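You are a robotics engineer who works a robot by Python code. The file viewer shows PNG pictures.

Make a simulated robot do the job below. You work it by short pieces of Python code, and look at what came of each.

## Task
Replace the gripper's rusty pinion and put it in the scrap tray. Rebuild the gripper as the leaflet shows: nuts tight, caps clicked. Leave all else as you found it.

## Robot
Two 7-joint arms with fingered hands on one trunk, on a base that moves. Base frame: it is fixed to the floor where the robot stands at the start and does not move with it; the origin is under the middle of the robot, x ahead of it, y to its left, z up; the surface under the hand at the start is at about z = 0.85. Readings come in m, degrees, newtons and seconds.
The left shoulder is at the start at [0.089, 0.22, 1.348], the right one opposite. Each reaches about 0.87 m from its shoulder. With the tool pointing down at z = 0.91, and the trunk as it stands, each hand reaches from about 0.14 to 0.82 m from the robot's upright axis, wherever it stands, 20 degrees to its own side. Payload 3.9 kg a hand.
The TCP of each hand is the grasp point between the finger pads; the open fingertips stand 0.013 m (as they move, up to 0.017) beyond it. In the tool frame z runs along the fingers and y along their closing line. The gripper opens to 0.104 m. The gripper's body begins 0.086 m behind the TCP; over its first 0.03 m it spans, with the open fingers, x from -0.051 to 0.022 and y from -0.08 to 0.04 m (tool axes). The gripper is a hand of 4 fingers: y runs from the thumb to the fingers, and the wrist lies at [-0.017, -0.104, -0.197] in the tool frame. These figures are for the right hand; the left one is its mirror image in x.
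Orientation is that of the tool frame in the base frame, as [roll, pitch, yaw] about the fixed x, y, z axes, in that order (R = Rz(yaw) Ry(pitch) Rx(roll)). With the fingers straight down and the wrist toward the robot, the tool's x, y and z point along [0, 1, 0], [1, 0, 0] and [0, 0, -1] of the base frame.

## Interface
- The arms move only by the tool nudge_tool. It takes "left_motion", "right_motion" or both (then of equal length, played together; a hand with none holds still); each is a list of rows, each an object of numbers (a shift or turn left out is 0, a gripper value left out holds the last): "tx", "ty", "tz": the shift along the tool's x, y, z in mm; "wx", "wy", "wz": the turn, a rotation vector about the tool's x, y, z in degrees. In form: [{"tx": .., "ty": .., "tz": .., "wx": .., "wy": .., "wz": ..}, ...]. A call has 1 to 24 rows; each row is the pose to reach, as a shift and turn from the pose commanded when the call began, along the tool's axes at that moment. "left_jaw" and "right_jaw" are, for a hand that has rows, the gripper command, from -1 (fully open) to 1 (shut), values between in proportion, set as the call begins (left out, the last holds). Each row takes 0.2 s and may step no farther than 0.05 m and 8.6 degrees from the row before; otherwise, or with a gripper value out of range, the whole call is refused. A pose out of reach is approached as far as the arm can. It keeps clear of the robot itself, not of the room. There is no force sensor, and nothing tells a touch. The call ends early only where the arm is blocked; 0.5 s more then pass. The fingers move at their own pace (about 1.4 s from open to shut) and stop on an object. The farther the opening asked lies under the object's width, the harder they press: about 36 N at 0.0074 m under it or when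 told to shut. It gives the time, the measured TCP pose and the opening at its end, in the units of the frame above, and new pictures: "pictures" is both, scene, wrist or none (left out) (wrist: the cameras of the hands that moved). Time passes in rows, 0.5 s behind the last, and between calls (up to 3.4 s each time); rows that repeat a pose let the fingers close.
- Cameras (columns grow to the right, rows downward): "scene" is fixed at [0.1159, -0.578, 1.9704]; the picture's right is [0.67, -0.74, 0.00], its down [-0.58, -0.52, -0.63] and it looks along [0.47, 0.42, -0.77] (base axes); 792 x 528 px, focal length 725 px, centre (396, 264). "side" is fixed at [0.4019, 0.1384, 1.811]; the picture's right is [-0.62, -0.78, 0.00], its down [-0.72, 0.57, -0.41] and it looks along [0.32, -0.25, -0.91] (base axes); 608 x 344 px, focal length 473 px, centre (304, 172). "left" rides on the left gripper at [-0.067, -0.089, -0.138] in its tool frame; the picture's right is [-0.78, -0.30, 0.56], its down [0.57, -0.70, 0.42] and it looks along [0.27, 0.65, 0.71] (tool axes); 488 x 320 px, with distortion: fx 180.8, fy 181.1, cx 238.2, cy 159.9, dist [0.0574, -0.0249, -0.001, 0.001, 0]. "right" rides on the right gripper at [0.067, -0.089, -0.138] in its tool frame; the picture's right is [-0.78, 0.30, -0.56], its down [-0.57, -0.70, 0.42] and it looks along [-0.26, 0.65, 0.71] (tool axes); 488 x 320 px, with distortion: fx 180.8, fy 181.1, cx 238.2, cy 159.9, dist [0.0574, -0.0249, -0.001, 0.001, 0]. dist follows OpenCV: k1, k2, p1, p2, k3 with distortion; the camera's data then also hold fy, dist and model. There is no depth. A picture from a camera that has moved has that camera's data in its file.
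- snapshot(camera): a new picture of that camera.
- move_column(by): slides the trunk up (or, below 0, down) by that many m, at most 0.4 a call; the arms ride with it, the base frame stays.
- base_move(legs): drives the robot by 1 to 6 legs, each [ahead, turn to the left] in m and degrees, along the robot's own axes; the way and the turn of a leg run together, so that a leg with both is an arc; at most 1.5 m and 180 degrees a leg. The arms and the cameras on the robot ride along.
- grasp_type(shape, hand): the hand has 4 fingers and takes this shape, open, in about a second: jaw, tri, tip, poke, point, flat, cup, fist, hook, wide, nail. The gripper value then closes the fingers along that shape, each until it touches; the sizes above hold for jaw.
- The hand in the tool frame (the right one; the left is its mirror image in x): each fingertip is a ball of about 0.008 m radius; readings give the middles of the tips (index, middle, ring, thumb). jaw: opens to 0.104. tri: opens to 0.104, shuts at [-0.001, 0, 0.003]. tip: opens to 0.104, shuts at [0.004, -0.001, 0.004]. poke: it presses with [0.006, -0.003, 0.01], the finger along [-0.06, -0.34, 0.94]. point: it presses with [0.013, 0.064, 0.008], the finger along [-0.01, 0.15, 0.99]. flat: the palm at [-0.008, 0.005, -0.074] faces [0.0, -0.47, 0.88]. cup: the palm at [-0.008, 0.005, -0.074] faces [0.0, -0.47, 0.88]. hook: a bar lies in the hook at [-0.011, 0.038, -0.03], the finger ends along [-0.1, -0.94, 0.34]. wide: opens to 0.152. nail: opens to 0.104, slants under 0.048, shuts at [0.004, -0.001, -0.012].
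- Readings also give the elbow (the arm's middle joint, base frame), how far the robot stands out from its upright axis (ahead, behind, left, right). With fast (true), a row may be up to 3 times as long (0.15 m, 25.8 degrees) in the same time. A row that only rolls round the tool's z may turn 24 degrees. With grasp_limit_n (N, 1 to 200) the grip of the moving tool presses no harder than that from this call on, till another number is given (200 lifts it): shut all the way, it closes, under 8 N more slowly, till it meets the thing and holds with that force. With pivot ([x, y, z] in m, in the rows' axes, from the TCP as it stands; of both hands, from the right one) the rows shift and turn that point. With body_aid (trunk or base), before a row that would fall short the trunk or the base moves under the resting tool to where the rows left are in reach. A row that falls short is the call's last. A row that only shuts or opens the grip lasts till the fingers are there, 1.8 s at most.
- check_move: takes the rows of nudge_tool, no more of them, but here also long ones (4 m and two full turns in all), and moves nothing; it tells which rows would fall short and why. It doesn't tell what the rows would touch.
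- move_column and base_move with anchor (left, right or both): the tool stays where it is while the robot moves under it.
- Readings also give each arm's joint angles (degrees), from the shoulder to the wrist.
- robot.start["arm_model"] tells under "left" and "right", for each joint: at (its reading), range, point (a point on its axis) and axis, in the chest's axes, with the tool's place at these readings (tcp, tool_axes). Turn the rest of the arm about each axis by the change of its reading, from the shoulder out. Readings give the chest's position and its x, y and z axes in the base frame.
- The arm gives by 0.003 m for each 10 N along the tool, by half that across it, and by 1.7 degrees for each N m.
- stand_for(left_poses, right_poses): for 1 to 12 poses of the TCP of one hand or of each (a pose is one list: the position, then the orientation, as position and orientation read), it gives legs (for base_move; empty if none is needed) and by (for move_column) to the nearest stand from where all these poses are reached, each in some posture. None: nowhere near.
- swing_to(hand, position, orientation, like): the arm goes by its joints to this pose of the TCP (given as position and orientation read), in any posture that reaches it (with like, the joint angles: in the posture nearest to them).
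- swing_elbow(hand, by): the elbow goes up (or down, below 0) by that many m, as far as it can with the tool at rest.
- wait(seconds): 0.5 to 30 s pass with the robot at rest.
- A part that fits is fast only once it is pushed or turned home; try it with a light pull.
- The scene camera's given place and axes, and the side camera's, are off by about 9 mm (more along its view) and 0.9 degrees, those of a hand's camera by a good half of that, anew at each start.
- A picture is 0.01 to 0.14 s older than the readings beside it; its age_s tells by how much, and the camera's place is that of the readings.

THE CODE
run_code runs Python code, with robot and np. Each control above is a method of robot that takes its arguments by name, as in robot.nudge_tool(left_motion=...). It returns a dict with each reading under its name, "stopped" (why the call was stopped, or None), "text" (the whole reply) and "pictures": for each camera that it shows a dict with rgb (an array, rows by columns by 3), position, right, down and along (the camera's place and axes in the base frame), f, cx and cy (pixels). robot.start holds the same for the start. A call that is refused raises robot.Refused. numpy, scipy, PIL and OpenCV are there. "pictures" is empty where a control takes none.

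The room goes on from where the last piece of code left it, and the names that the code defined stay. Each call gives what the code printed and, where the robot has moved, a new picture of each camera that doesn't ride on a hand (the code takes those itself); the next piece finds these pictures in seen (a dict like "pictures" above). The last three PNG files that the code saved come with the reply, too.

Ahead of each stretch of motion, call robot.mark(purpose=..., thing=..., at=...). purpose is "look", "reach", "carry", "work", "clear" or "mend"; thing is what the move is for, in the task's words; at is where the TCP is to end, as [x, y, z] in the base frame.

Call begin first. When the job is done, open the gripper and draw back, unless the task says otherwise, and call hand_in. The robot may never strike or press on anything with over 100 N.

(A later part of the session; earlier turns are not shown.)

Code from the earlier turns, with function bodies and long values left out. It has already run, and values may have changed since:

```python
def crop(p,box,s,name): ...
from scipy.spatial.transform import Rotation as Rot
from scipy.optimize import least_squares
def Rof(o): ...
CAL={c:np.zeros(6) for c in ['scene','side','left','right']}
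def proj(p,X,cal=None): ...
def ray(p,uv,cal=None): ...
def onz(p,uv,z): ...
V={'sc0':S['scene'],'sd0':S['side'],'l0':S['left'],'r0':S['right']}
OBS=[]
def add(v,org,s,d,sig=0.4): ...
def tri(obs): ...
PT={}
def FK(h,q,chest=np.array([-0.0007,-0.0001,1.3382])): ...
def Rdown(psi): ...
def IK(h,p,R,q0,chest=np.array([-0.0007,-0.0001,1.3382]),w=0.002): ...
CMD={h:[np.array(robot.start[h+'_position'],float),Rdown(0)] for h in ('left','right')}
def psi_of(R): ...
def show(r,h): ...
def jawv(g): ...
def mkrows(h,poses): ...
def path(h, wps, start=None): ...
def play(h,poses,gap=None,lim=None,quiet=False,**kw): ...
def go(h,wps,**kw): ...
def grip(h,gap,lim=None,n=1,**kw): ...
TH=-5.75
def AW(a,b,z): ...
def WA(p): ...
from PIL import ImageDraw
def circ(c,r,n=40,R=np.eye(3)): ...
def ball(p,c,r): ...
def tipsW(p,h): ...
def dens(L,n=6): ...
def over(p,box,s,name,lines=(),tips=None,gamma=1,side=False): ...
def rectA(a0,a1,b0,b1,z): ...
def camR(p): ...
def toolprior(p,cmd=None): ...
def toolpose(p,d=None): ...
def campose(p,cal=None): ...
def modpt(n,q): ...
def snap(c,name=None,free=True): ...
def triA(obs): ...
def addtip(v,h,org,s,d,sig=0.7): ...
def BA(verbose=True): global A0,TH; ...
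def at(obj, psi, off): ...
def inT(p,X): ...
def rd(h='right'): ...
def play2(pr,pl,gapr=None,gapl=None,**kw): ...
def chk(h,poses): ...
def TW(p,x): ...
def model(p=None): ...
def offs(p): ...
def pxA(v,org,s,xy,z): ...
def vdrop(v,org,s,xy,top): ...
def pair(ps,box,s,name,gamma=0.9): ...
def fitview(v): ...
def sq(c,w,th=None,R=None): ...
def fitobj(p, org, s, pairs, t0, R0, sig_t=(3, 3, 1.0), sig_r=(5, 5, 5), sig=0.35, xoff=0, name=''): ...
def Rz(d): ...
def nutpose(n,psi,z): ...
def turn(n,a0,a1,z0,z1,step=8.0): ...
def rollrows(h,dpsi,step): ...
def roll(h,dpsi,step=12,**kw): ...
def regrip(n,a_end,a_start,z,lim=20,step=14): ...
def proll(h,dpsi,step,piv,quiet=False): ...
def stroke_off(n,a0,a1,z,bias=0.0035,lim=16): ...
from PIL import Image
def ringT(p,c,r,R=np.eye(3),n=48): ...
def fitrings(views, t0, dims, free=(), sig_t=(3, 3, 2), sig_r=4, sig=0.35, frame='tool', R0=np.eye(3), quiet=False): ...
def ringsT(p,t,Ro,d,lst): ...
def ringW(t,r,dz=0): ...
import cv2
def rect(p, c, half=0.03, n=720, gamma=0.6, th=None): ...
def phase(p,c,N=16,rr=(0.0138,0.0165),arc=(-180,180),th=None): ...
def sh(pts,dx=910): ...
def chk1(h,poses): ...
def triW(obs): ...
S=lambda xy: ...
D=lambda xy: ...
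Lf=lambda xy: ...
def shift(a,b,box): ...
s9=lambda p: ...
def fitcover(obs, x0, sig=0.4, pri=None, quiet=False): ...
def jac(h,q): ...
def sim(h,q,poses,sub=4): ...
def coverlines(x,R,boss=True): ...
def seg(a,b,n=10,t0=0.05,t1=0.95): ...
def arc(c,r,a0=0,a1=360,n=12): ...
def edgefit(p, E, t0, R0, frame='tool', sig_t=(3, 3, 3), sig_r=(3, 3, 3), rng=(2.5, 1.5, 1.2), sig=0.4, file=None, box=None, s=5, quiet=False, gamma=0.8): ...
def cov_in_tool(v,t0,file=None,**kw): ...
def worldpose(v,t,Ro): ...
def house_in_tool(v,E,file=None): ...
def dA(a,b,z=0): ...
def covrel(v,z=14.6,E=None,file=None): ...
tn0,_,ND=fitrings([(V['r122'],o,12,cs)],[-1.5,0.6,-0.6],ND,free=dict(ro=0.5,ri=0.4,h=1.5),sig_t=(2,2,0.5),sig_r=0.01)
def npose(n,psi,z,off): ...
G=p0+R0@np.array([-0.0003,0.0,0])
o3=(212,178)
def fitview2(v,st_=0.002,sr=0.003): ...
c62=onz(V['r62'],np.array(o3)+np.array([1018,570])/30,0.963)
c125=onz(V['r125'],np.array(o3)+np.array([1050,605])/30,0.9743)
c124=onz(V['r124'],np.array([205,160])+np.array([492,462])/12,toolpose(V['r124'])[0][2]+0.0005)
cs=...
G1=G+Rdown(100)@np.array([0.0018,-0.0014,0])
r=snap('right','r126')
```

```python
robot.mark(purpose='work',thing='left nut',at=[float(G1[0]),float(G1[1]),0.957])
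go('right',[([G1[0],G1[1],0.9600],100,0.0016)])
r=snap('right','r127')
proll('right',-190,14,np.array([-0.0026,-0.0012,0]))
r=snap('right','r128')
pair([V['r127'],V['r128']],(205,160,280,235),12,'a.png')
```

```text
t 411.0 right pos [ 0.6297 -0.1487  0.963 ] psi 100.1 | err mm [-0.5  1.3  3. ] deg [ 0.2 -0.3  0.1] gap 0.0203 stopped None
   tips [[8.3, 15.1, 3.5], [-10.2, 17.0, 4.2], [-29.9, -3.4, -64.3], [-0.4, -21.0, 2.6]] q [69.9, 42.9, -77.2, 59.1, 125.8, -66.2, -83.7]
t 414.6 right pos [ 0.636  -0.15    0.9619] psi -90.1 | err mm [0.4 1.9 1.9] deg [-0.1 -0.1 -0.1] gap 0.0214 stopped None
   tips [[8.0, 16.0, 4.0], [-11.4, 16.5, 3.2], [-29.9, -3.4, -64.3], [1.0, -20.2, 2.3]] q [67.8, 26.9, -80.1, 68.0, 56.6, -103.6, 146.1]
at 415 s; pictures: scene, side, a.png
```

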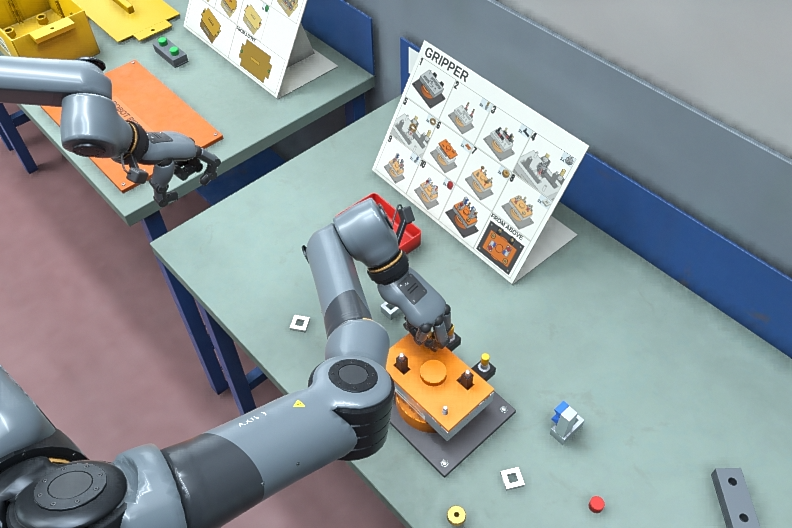

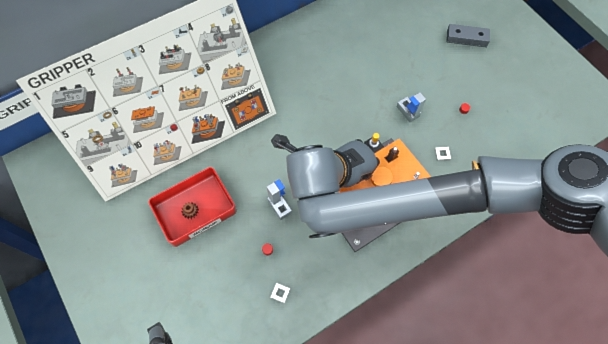

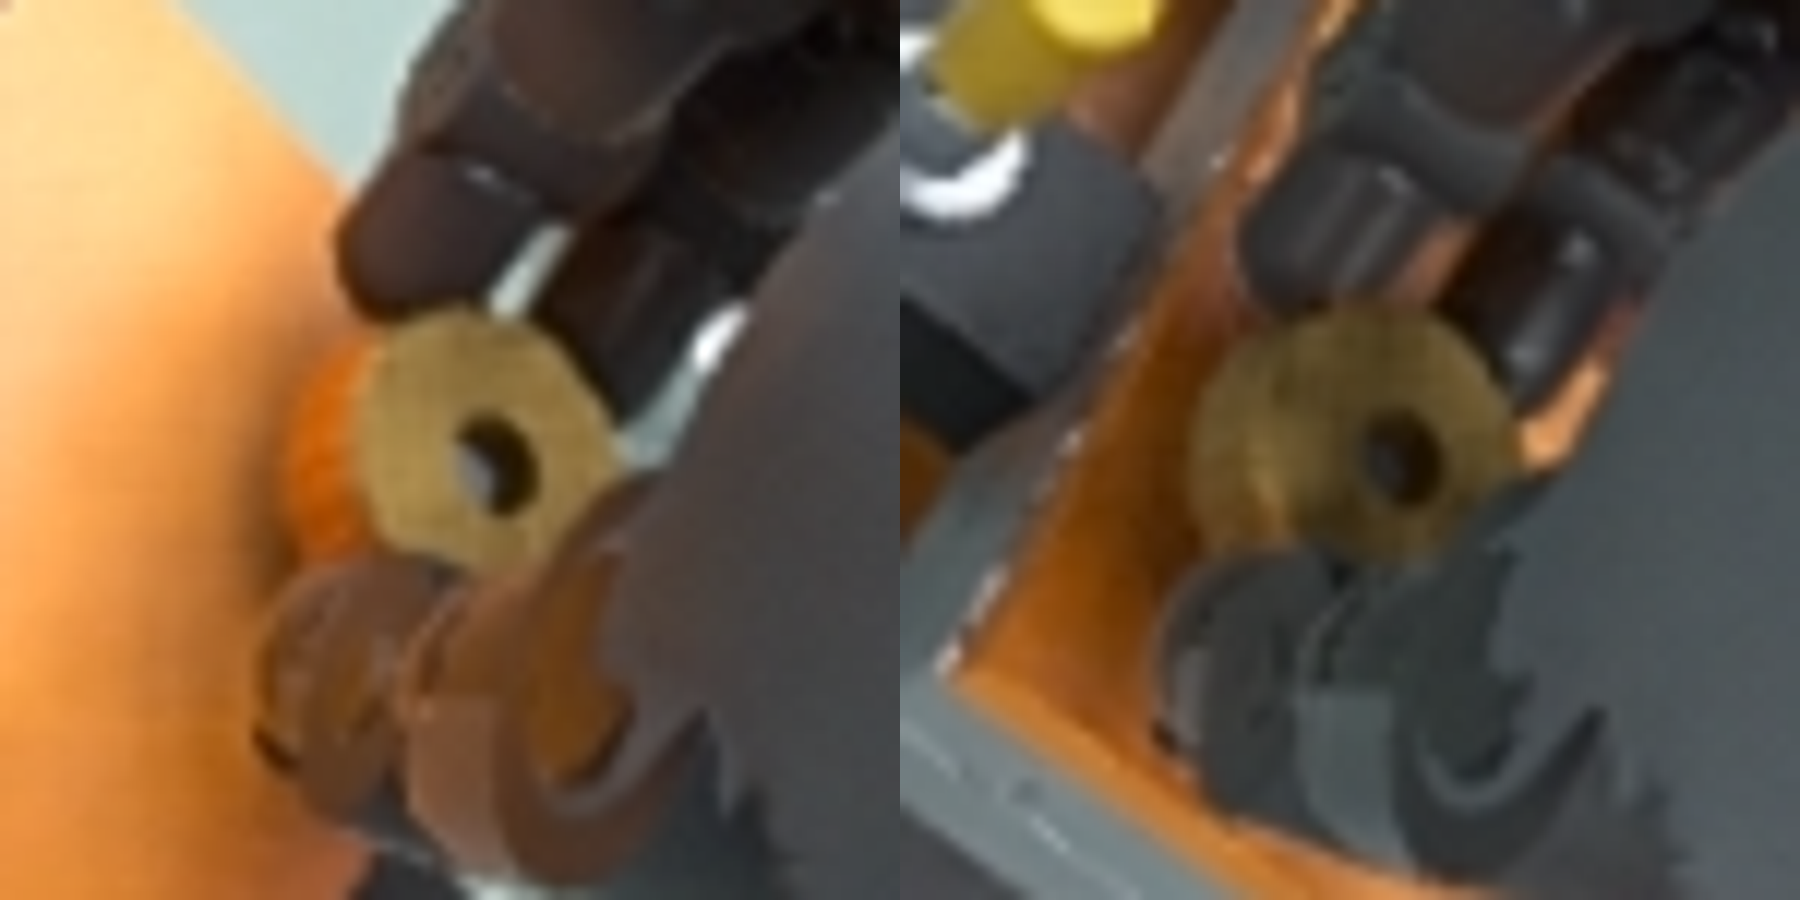

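```python
PIV=np.array([-0.0023,-0.0008,0])
CEN={'nutL':PT['nutL']+np.array([0.0,-0.0012,0])}
def cpose(n,psi,z):
    g=at(CEN[n],psi,PIV); g[2]=z; return g,Rdown(psi)
def stroke_on(n,hi,lo,z,lim=14,bias=0.0012,name=None,end=None,step=14):
    cur=psi_of(CMD['right'][1]); cur=lo if abs((cur-lo+180)%360-180)<1 else cur
    play('right',[cpose(n,cur,z)]*3,gap=0.038,quiet=True)
    proll('right',hi-cur,19,PIV,quiet=True)
    if name: snap('right',name)
    play('right',[cpose(n,hi,z)]*4+[cpose(n,hi,z-bias)],gap=0,lim=lim,quiet=True)
    r=proll('right',(lo if end is None else end)-hi,step,PIV,quiet=True)
    R=Rof(r['right_orientation']); e=np.degrees(Rot.from_matrix(R@CMD['right'][1].T).as_rotvec())
    print('t',r['clock'],'z',r['right_position'][2],'err',np.round((np.array(r['right_position'])-CMD['right'][0])*1000,1),'deg',np.round(e,1),'gap',r['right_finger_gap'],np.round(np.array(r['right_fingertips'])[[0,1,3]]*1000,1).tolist())
    return r
ztop=0.9630-0.00066
for k in range(3):
    stroke_on('nutL',100,-90,ztop-0.0012,name='r%d'%(129+k)); ztop-=0.00066
pair([V['r129'],V['r130'],V['r131']],(215,170,270,225),11,'a.png')
```

```text
t 425.8 z 0.9606 err [-1.   1.4  0.7] deg [-0.1 -0.3  0.1] gap 0.0189 [[8.4, 16.4, 4.0], [-11.9, 15.6, 4.1], [-1.4, -20.5, 2.7]]
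t 437.8 z 0.9586 err [-0.2  1.6 -0.7] deg [-0.2 -0.2  0.2] gap 0.0214 [[7.5, 15.9, 2.5], [-11.3, 15.5, 3.2], [0.4, -20.9, 3.0]]
t 449.2 z 0.9589 err [-0.6 -0.7  0.3] deg [ 0.2  0.1 -0.1] gap 0.0204 [[8.1, 14.6, 3.7], [-11.4, 16.6, 2.5], [-1.6, -20.6, 2.6]]
at 449 s; pictures: scene, side, a.png
```

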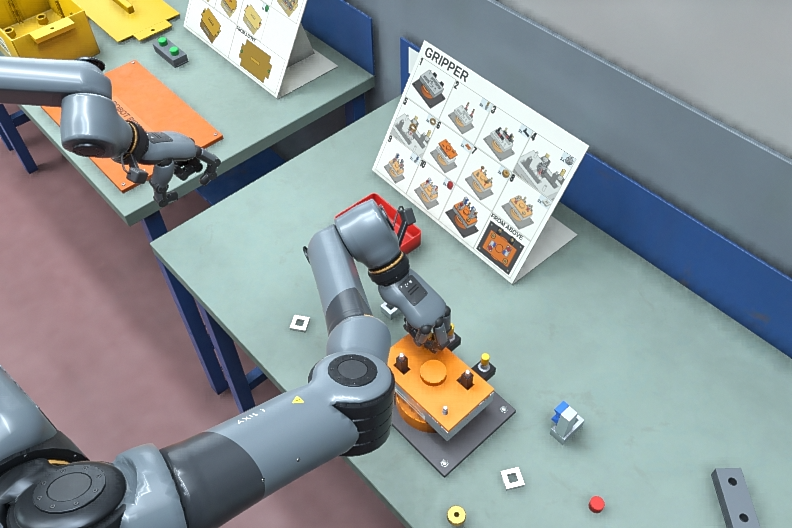

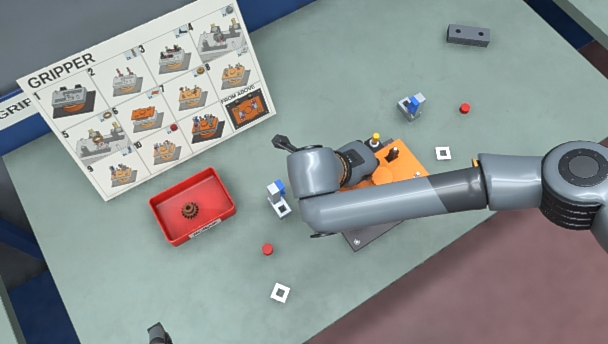

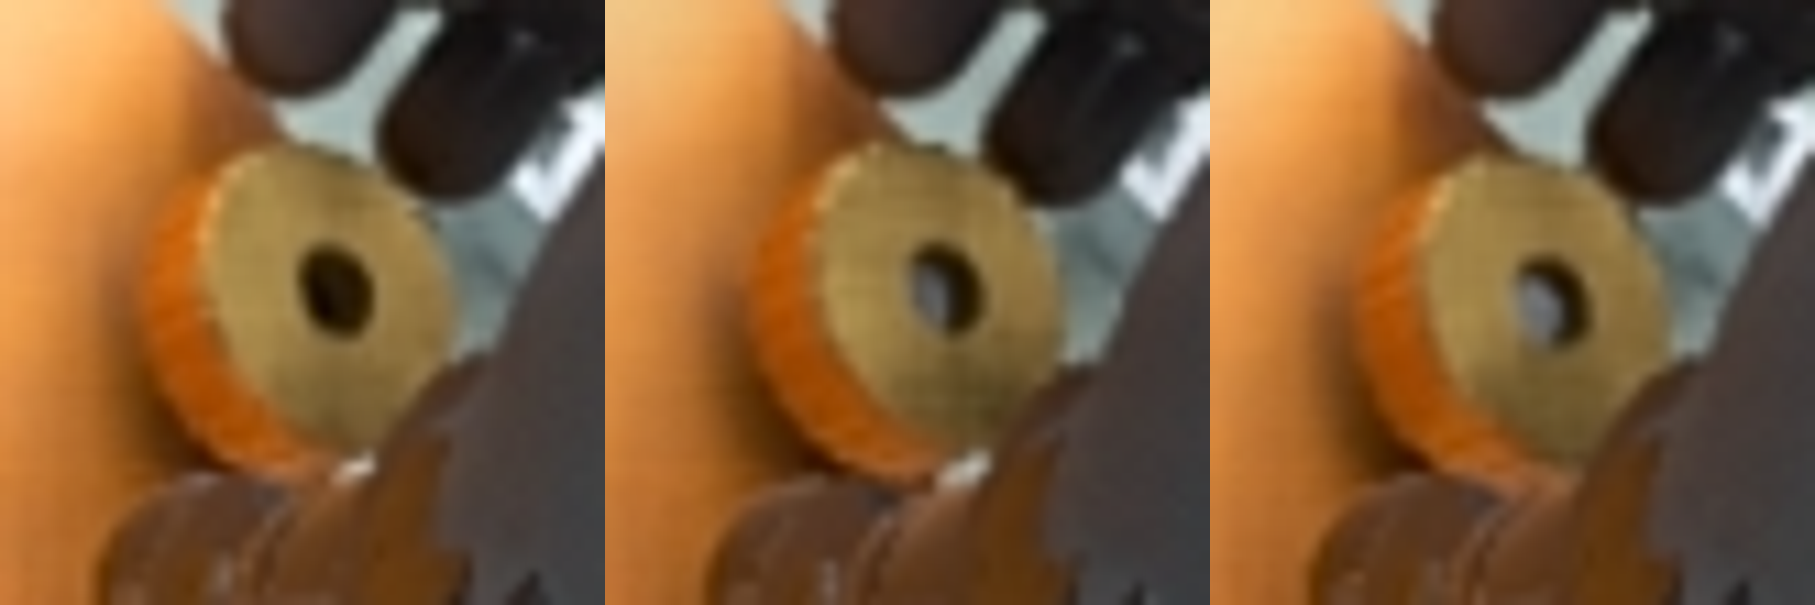

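```python
for k in range(3):
    stroke_on('nutL',100,-90,max(ztop-0.0010,0.9567),lim=14 if k<2 else 20,bias=0.001,name='r%d'%(132+k)); ztop-=0.00066
snap('right','r135')
pair([V['r132'],V['r133'],V['r134']],(215,170,270,225),11,'a.png')
pair([V['r45'],V['r44'],V['r135']],(215,170,270,225),11,'b.png',0.7)
```

```text
t 460.4 z 0.9578 err [-0.6  1.5 -0.6] deg [-0.  -0.2 -0.3] gap 0.0193 [[7.7, 14.8, 3.9], [-10.0, 17.4, 3.2], [0.3, -20.8, 2.7]]
t 472.1 z 0.9584 err [-0.1  2.2  0.7] deg [-0.4 -0.   0.1] gap 0.0192 [[7.6, 15.6, 3.8], [-10.6, 15.9, 3.4], [-1.4, -19.9, 2.6]]
t 484.4 z 0.957 err [-1.8 -0.2 -0. ] deg [-0.3 -0.2 -0.1] gap 0.0185 [[8.2, 14.6, 3.8], [-10.6, 14.9, 4.0], [-1.4, -20.7, 2.0]]
at 484 s; pictures: scene, side, a.png, b.png
```

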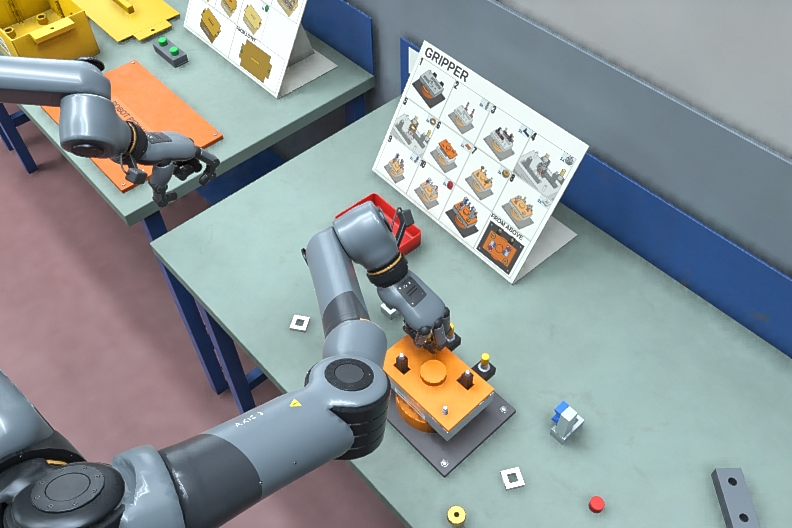

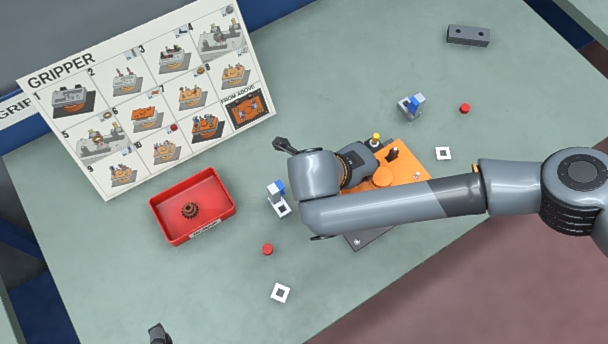

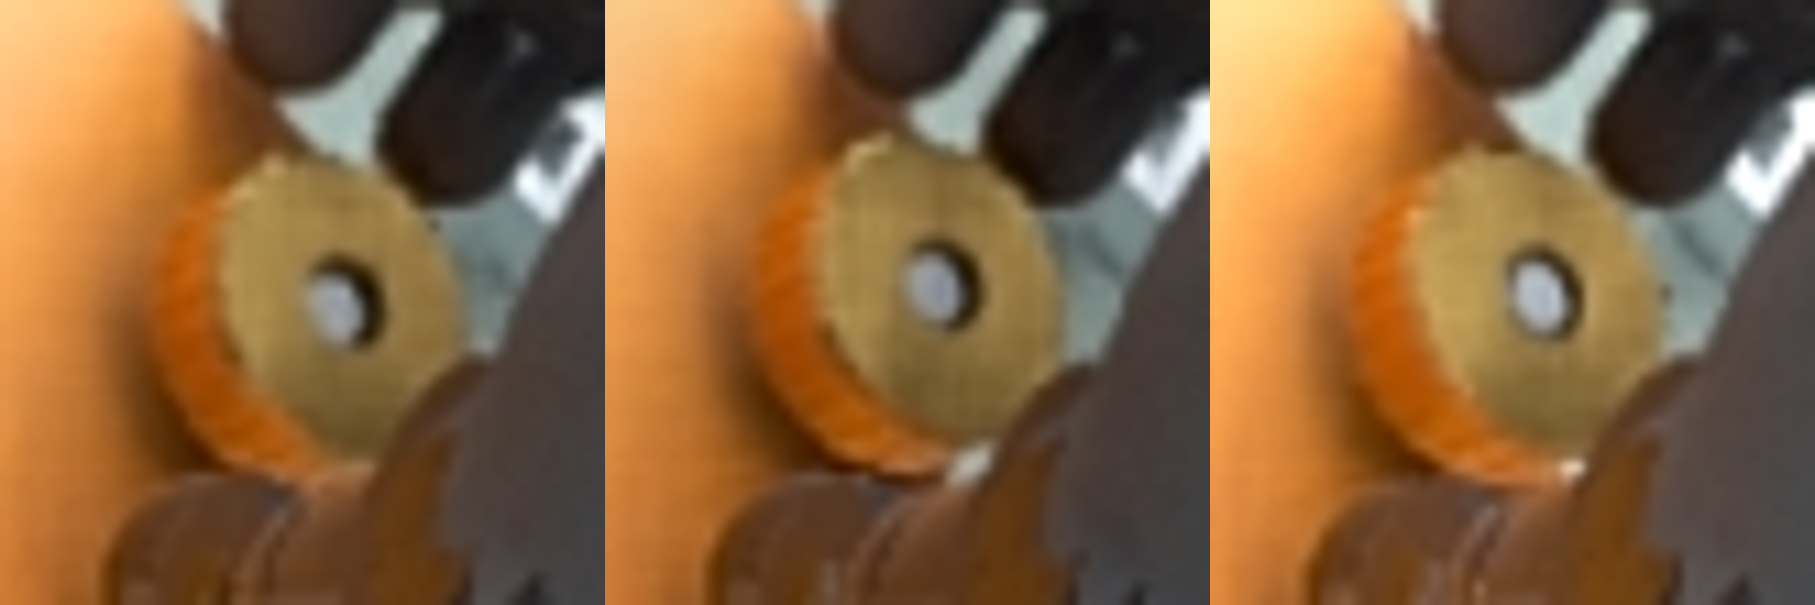

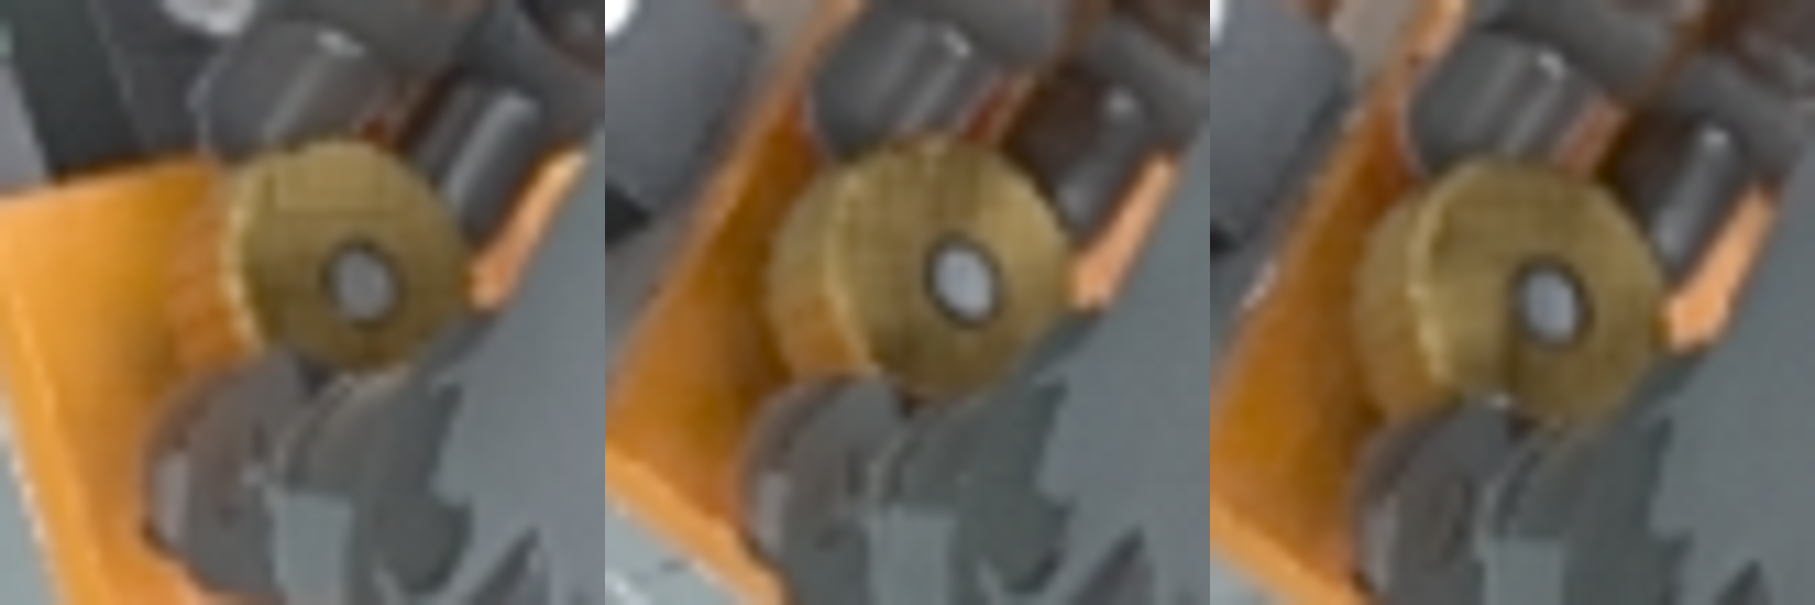

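```python
import inspect
p=snap('right','r136')
crop(p,(120,60,400,280),4,'a.png')
```

```text
at 484 s; pictures: a.png
```

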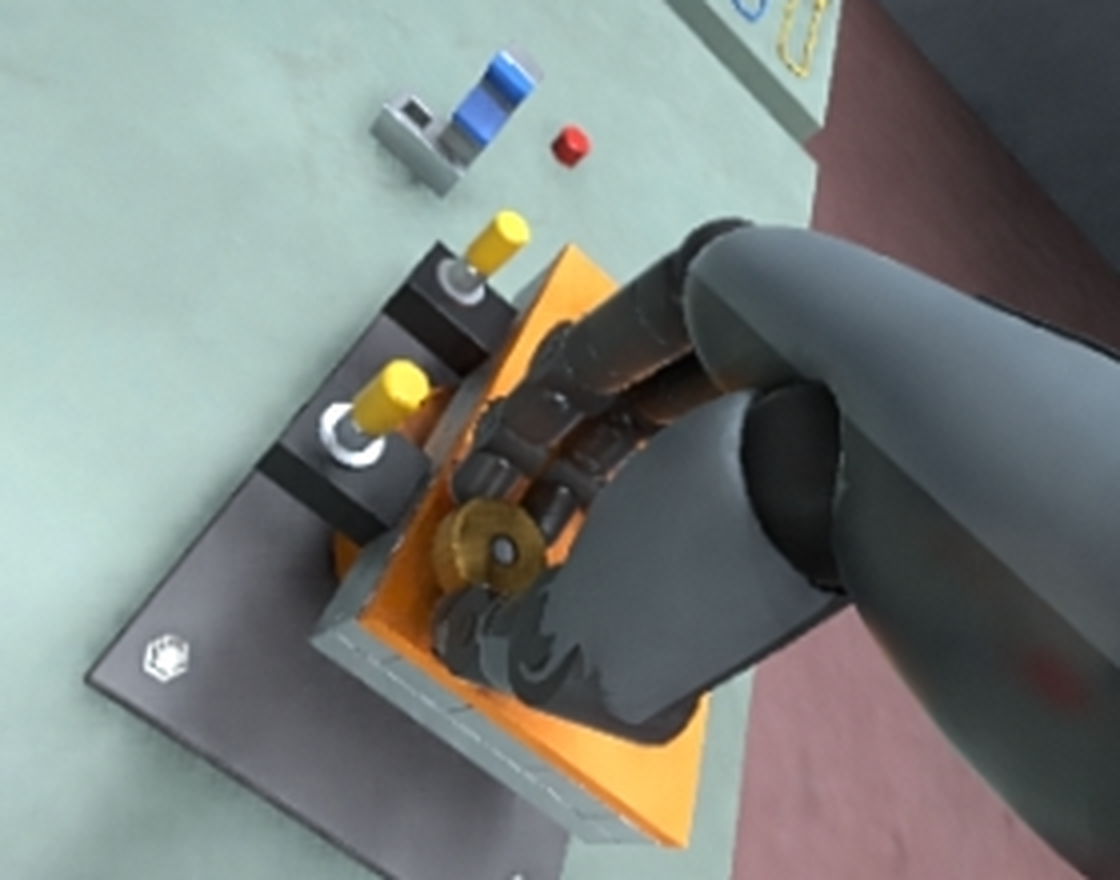

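```python
robot.mark(purpose='work',thing='left nut',at=[0.636,-0.152,0.957])
z=0.9567; n='nutL'
play('right',[cpose(n,-90,z)]*3,gap=0.038,quiet=True)
snap('right','r137')
proll('right',190,19,PIV,quiet=True)
snap('right','r138')
r=play('right',[cpose(n,100,z)]*5,gap=0,lim=32)
snap('right','r139')
def rerr(r):
    R=Rof(r['right_orientation']); return np.round(np.degrees(Rot.from_matrix(R@CMD['right'][1].T).as_rotvec()),2)
r=proll('right',-120,10,PIV); print(rerr(r)); snap('right','r140')
pair([V['r139'],V['r140']],(215,165,275,225),10,'a.png',0.7)
```

```text
t 492.3 right pos [ 0.6298 -0.15    0.9558] psi 100.1 | err mm [-1.5  0.7 -0.9] deg [0.2 0.  0.1] gap 0.0191 stopped None
   tips [[8.3, 16.0, 3.2], [-11.2, 17.0, 4.1], [-30.2, -7.8, -61.0], [0.2, -18.5, 2.3]] q [69.1, 41.9, -76.6, 57.6, 125.4, -66.6, -84.4]
t 495.3 right pos [ 0.6348 -0.1458  0.9563] psi -19.7 | err mm [-0.4  3.4 -0.4] deg [ 0.  -0.2  0.3] gap 0.0153 stopped None
   tips [[7.7, 13.6, 3.1], [-11.2, 17.0, 4.1], [-30.0, -4.5, -64.8], [-1.0, -19.8, 1.5]] q [64.4, 50.9, -89.4, 97.8, 33.2, -65.8, 101.8]
[ 0.03 -0.22  0.3 ]
at 495 s; pictures: scene, side, a.png
```

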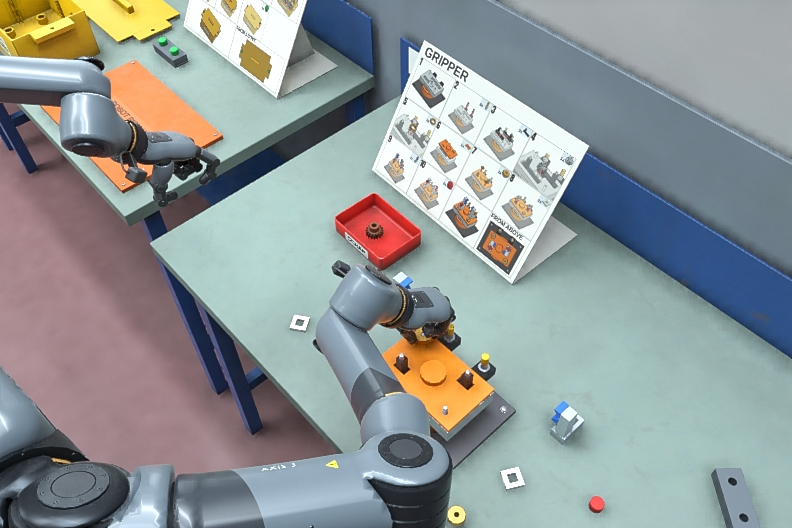

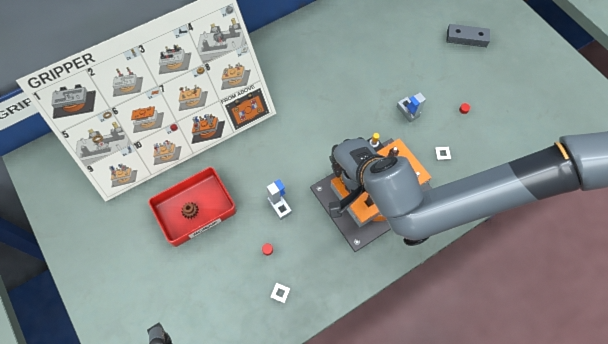

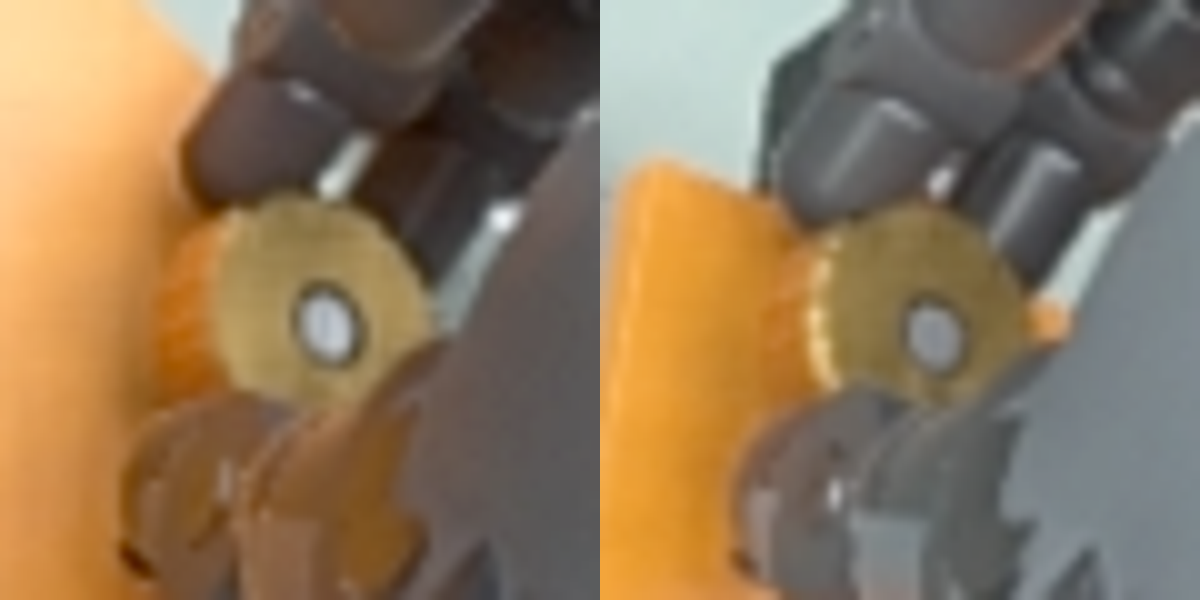

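```python
def nuttop(v,c,half=0.02,n=300):
    im=rect(V[v],c,half,n,gamma=1).astype(np.float32)
    g=im.mean(2); from scipy.ndimage import gaussian_filter as G
    yy,xx=np.mgrid[:n,:n]; rr=np.hypot(xx-n/2,yy-n/2)*2*half/n
    m=np.median(g[(rr>0.006)&(rr<0.011)])
    return np.clip(128+(g-m)/m*128*4,0,255).astype(np.uint8)
def nutpanel(vs,c,name='a.png'):
    Image.fromarray(np.hstack([nuttop(v,c) for v in vs])).save(name)
nutpanel(['r136','r137','r138','r139','r140'],PT['nutL'])
```

```text
at 495 s; pictures: a.png
```

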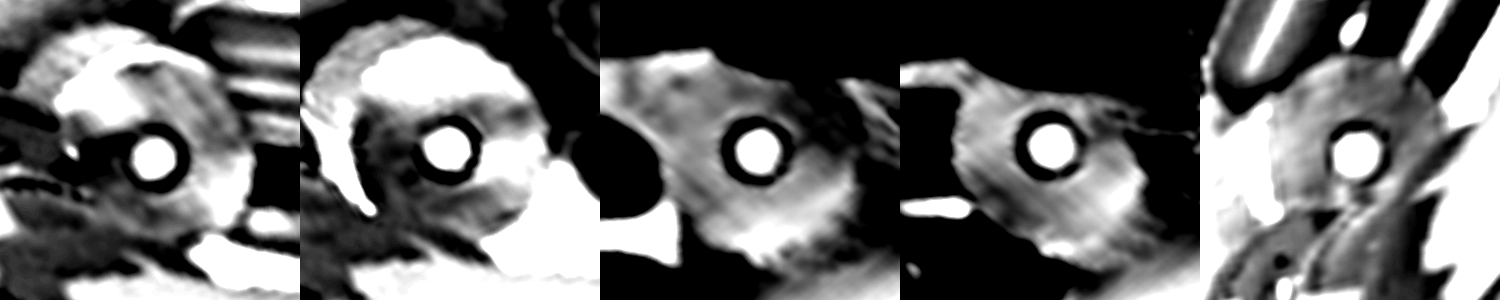

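```python
def avg(c,name,k=6):
    ps=[snap(c) for _ in range(k)]; p=ps[0]; p['rgb']=np.clip(np.mean([q['rgb'].astype(float) for q in ps],0)+0.5,0,255).astype(np.uint8); p['rgbf']=np.mean([q['rgb'].astype(float) for q in ps],0); V[name]=p; return p
avg('right','r141',8)
from scipy.ndimage import gaussian_filter as G
def grain(v,c,half=0.017,n=340,k=10):
    p=V[v]; q=dict(p); 
    th=np.radians(TH); g=np.linspace(half,-half,n); Bm,Am=np.meshgrid(g,g)
    X=np.stack([c[0]+Am*np.cos(th)-Bm*np.sin(th),c[1]+Am*np.sin(th)+Bm*np.cos(th),0*Am+c[2]],-1).reshape(-1,3)
    uv=(proj(p,X)-0.5).astype(np.float32).reshape(n,n,2)
    src=p.get('rgbf',p['rgb']).astype(np.float32)
    im=cv2.remap(src,uv[...,0],uv[...,1],cv2.INTER_CUBIC); gg=np.log(im[...,:2].mean(2).clip(1))
    rr=np.hypot(Am,Bm); m=((im[...,0]-im[...,2])/im[...,0].clip(1)>0.3)&(rr>0.005)&(rr<0.0132)
    from scipy.ndimage import binary_erosion
    m=binary_erosion(m,iterations=5).astype(float)
    hp=(gg-G(gg*m,18)/G(m,18).clip(1e-3))*m
    return np.clip(128+hp*128*k,0,255).astype(np.uint8)
Image.fromarray(np.hstack([grain(v,PT['nutL']) for v in ['r136','r139','r140','r141']])).save('a.png')
crop(V['r141'],(215,165,275,225),14,'b.png')
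```

```text
at 495 s; pictures: a.png, b.png
```

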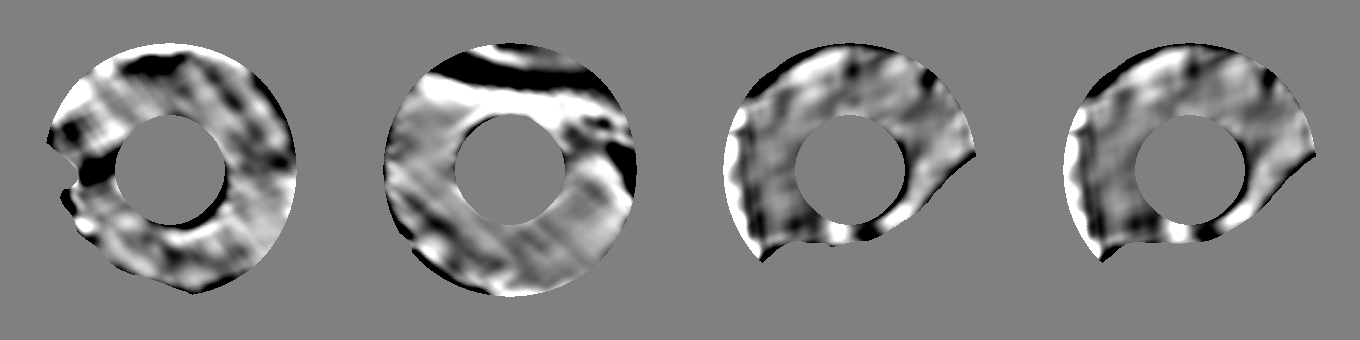

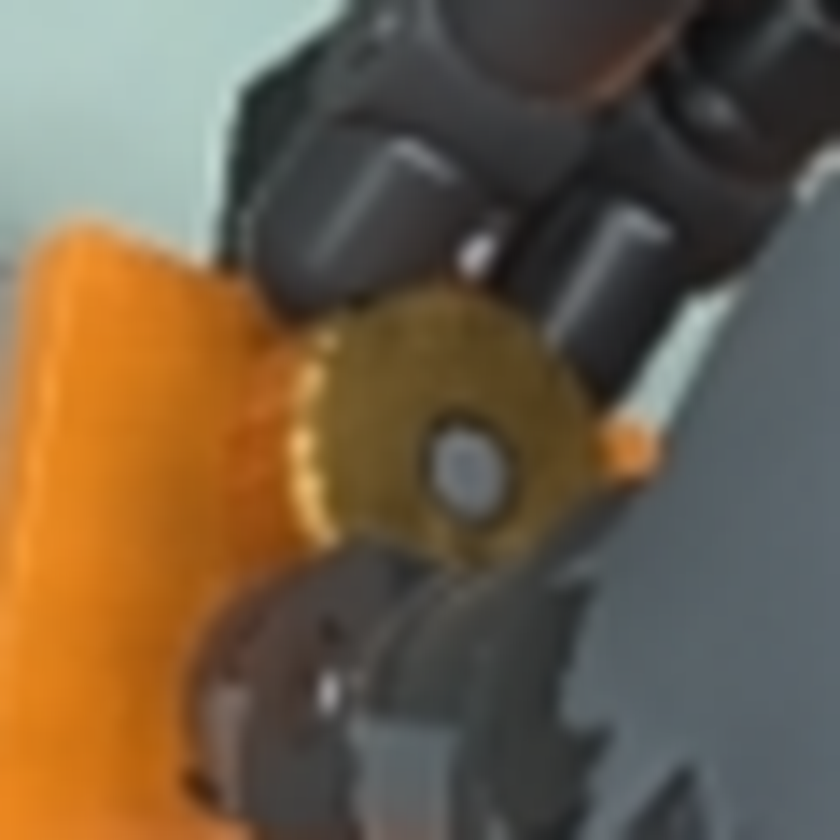

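```python
r=proll('right',-50,10,PIV); print(rerr(r)); snap('right','r142')
Image.fromarray(np.hstack([grain(v,PT['nutL']) for v in ['r139','r140','r142']])).save('a.png')
crop(V['r142'],(215,165,275,225),14,'b.png')
```

```text
t 496.6 right pos [ 0.6384 -0.1501  0.9559] psi -69.7 | err mm [ 2.3  1.  -0.8] deg [-0.  -0.4  0.3] gap 0.0155 stopped None
   tips [[7.7, 13.6, 3.1], [-11.2, 17.0, 4.1], [-30.0, -4.5, -64.8], [-2.5, -20.0, 1.7]] q [65.4, 33.9, -81.9, 80.1, 47.2, -96.5, 133.8]
[-0.05 -0.44  0.3 ]
at 497 s; pictures: scene, side, a.png, b.png
```

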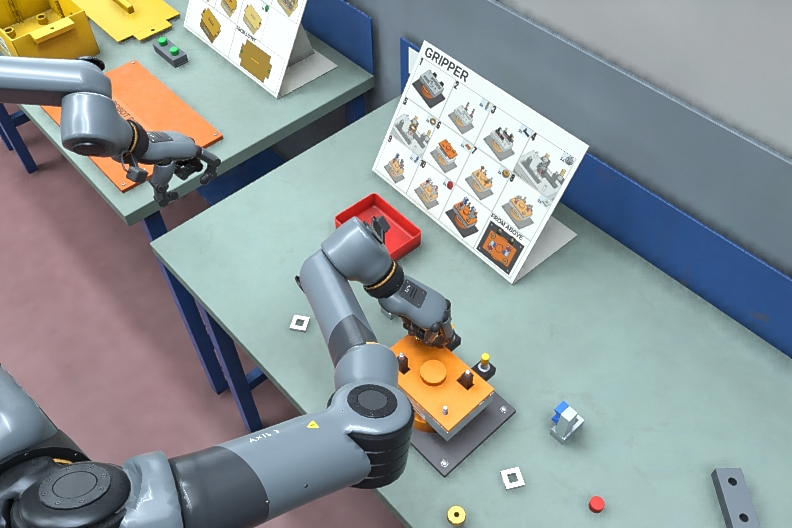

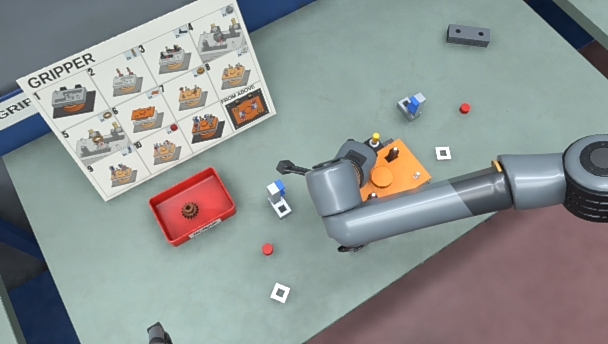

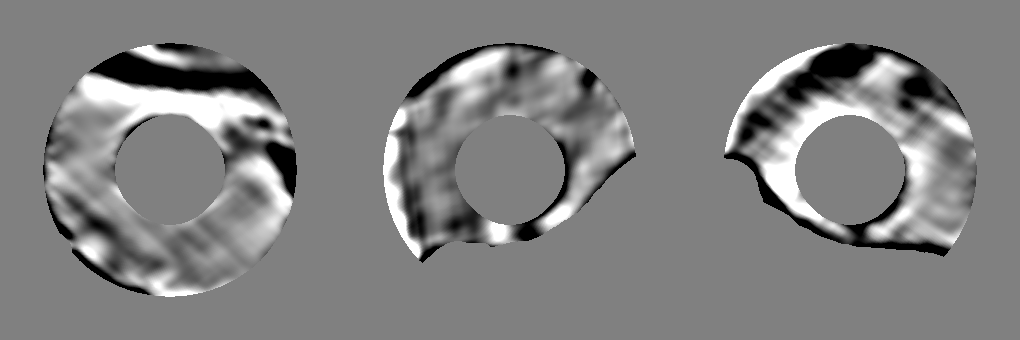

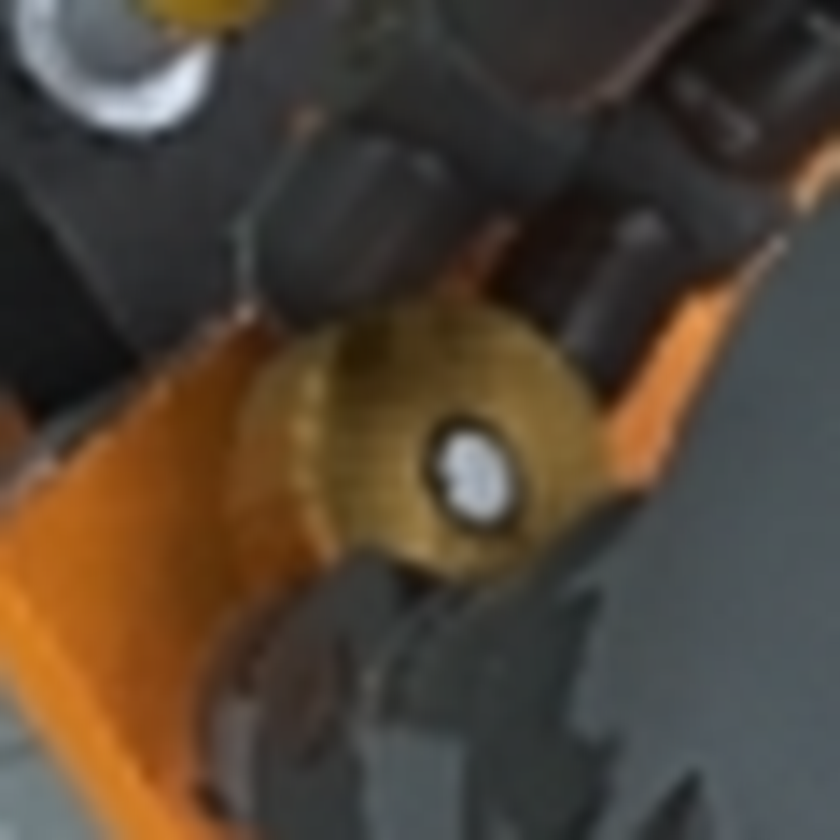

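```python
for v in ['r43','r44','r45','r46','r47','r48','r49','r50','r51','r52','r66','r67','r68','r69','r70']+['r%d'%i for i in range(126,143)]:
    if v in V:
        p=V[v]; print(v,np.round(p['right_'][0],4),round(psi_of(p['right_'][1]),1),np.round(p['right_'][2][[0,1,3],1]*1000,1))
```

```text
r43 [ 0.6353 -0.1485  0.9726] -90.0 [ 29.9  29.2 -32.7]
r44 [ 0.6361 -0.1479  0.9562] -90.0 [ 17.9  18.7 -18. ]
r45 [ 0.6336 -0.1463  0.9561] -49.9 [ 17.2  18.7 -17.1]
r46 [ 0.6297 -0.152   0.9574] 100.0 [ 15.4  18.7 -17.1]
r47 [ 0.6297 -0.152   0.9578] 100.0 [ 15.9  18.7 -17.1]
r48 [ 0.6355 -0.15    0.9568] -90.1 [ 16.9  19.4 -19.2]
r49 [ 0.6316 -0.1517  0.9589] 100.0 [ 17.1  18.4 -19.1]
r50 [ 0.6316 -0.1517  0.9593] 99.9 [ 17.1  18.4 -19.1]
r51 [ 0.635  -0.1484  0.9579] -89.8 [ 17.1  16.6 -19.2]
r52 [ 0.6324 -0.149   0.9596] 5.1 [ 17.1  16.6 -19.2]
r66 [ 0.5547 -0.2607  0.9715] -92.1 [ 26.5  26.7 -29.2]
r67 [ 0.5529 -0.2669  0.9571] 158.0 [ 15.8  18.7 -18.2]
r68 [ 0.5536 -0.2639  0.9877] 158.0 [ 17.8  16.4 -19.5]
r70 [ 0.4639 -0.3608  0.8662] 85.3 [ 26.7  27.3 -28. ]
r126 [ 0.6296 -0.148   0.9693] 100.1 [ 17.  17. -21.]
r127 [ 0.6297 -0.1487  0.963 ] 100.1 [ 15.1  17.  -21. ]
r128 [ 0.636  -0.15    0.9619] -90.1 [ 16.   16.5 -20.2]
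r129 [ 0.6319 -0.1495  0.9613] 99.8 [ 25.6  27.  -27.7]
r130 [ 0.6309 -0.151   0.9596] 99.9 [ 25.8  26.8 -28.1]
r131 [ 0.6317 -0.15    0.9605] 100.1 [ 26.5  26.9 -28.3]
r132 [ 0.6314 -0.1498  0.9582] 100.1 [ 26.4  27.  -27. ]
r133 [ 0.6329 -0.1514  0.9576] 99.8 [ 26.1  27.  -28. ]
r134 [ 0.632  -0.1505  0.958 ] 100.1 [ 27.5  26.1 -27.7]
r135 [ 0.6342 -0.1521  0.957 ] -90.1 [ 14.6  14.9 -20.7]
r136 [ 0.6342 -0.1521  0.957 ] -90.1 [ 14.6  14.9 -20.7]
r137 [ 0.6372 -0.153   0.9566] -90.1 [ 26.6  27.1 -28. ]
r138 [ 0.6296 -0.1515  0.9563] 100.0 [ 26.6  27.1 -28. ]
r139 [ 0.6298 -0.15    0.9558] 100.1 [ 16.   17.  -18.5]
r140 [ 0.6348 -0.1458  0.9563] -19.7 [ 13.6  17.  -19.8]
r141 [ 0.6348 -0.1458  0.9563] -19.7 [ 13.6  17.  -19.8]
r142 [ 0.6384 -0.1501  0.9559] -69.7 [ 13.6  17.  -20. ]
at 497 s; pictures: none, as the robot has not moved
```

```python
def zoomhole(v,c,hw=9,s=16):
    p=V[v]; uv=proj(p,np.array([c]))[0]
    g=p['rgb'].astype(float); u0,v0=int(round(uv[0])),int(round(uv[1]))
    # recentre on the bright bluish stud top
    w=g[v0-5:v0+6,u0-5:u0+6]; b=(w[...,2]-0.0*w[...,0]); b=(b-np.percentile(b,70)).clip(0)
    yy,xx=np.mgrid[-5:6,-5:6]; u0+=int(round((b*xx).sum()/b.sum())); v0+=int(round((b*yy).sum()/b.sum()))
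    im=Image.fromarray((255*(p['rgb']/255.)**0.75).astype(np.uint8)).crop((u0-hw,v0-hw,u0+hw+1,v0+hw+1)).resize(((2*hw+1)*s,)*2,Image.BICUBIC)
    ImageDraw.Draw(im).text((4,4),v,fill=(255,255,255)); return np.array(im)
rows=[['r43','r44','r45','r46','r48'],['r136','r137','r142','r139','r140']]
Image.fromarray(np.vstack([np.hstack([zoomhole(v,PT['nutL']) for v in r]) for r in rows])).save('a.png')
```

```text
at 497 s; pictures: a.png
```

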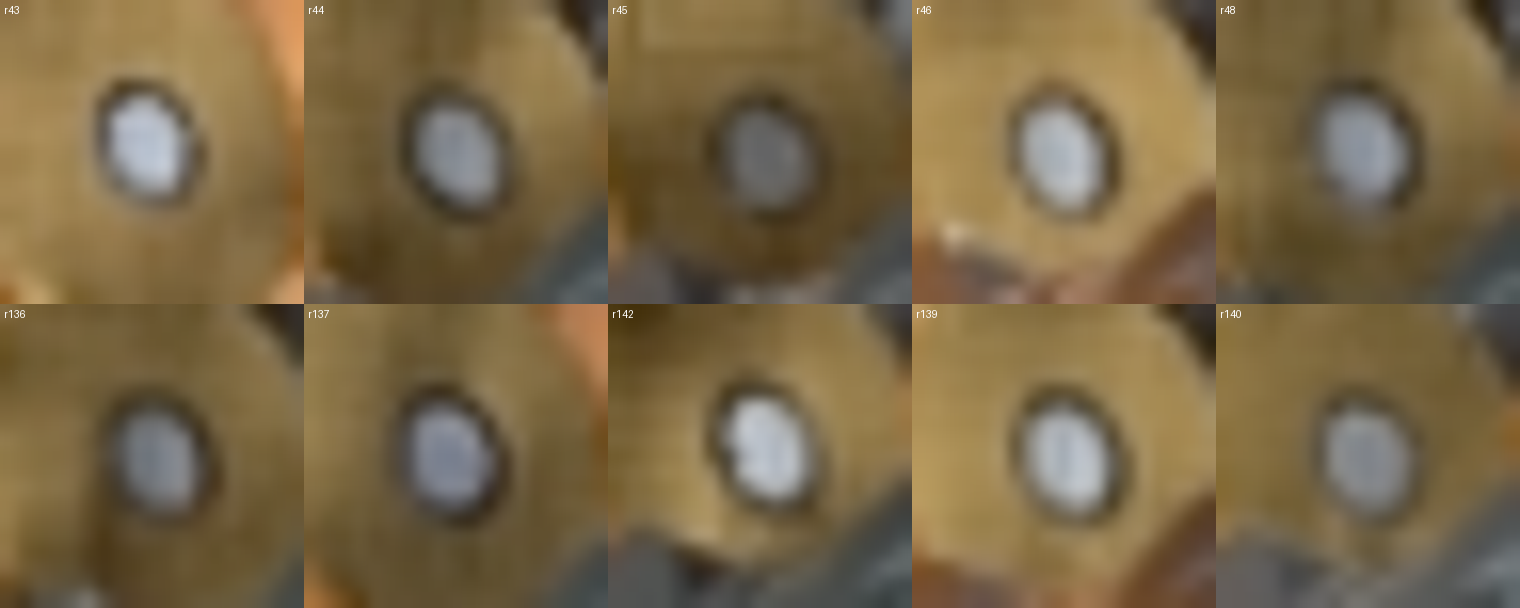

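```python
r=proll('right',-30,10,PIV); print(rerr(r)); snap('right','r143')
pair([V['r142'],V['r143']],(215,165,275,225),10,'a.png',0.7)
```

```text
t 497.5 right pos [ 0.6392 -0.1517  0.9565] psi -99.7 | err mm [ 3.4  0.6 -0.2] deg [-0.1 -0.2  0.3] gap 0.0154 stopped None
   tips [[8.0, 11.4, 2.9], [-10.4, 17.5, 3.5], [-30.0, -4.5, -64.8], [-3.0, -20.0, 2.6]] q [66.3, 21.5, -75.3, 58.7, 55.6, -106.8, 149.6]
[-0.13 -0.18  0.3 ]
at 498 s; pictures: scene, side, a.png
```

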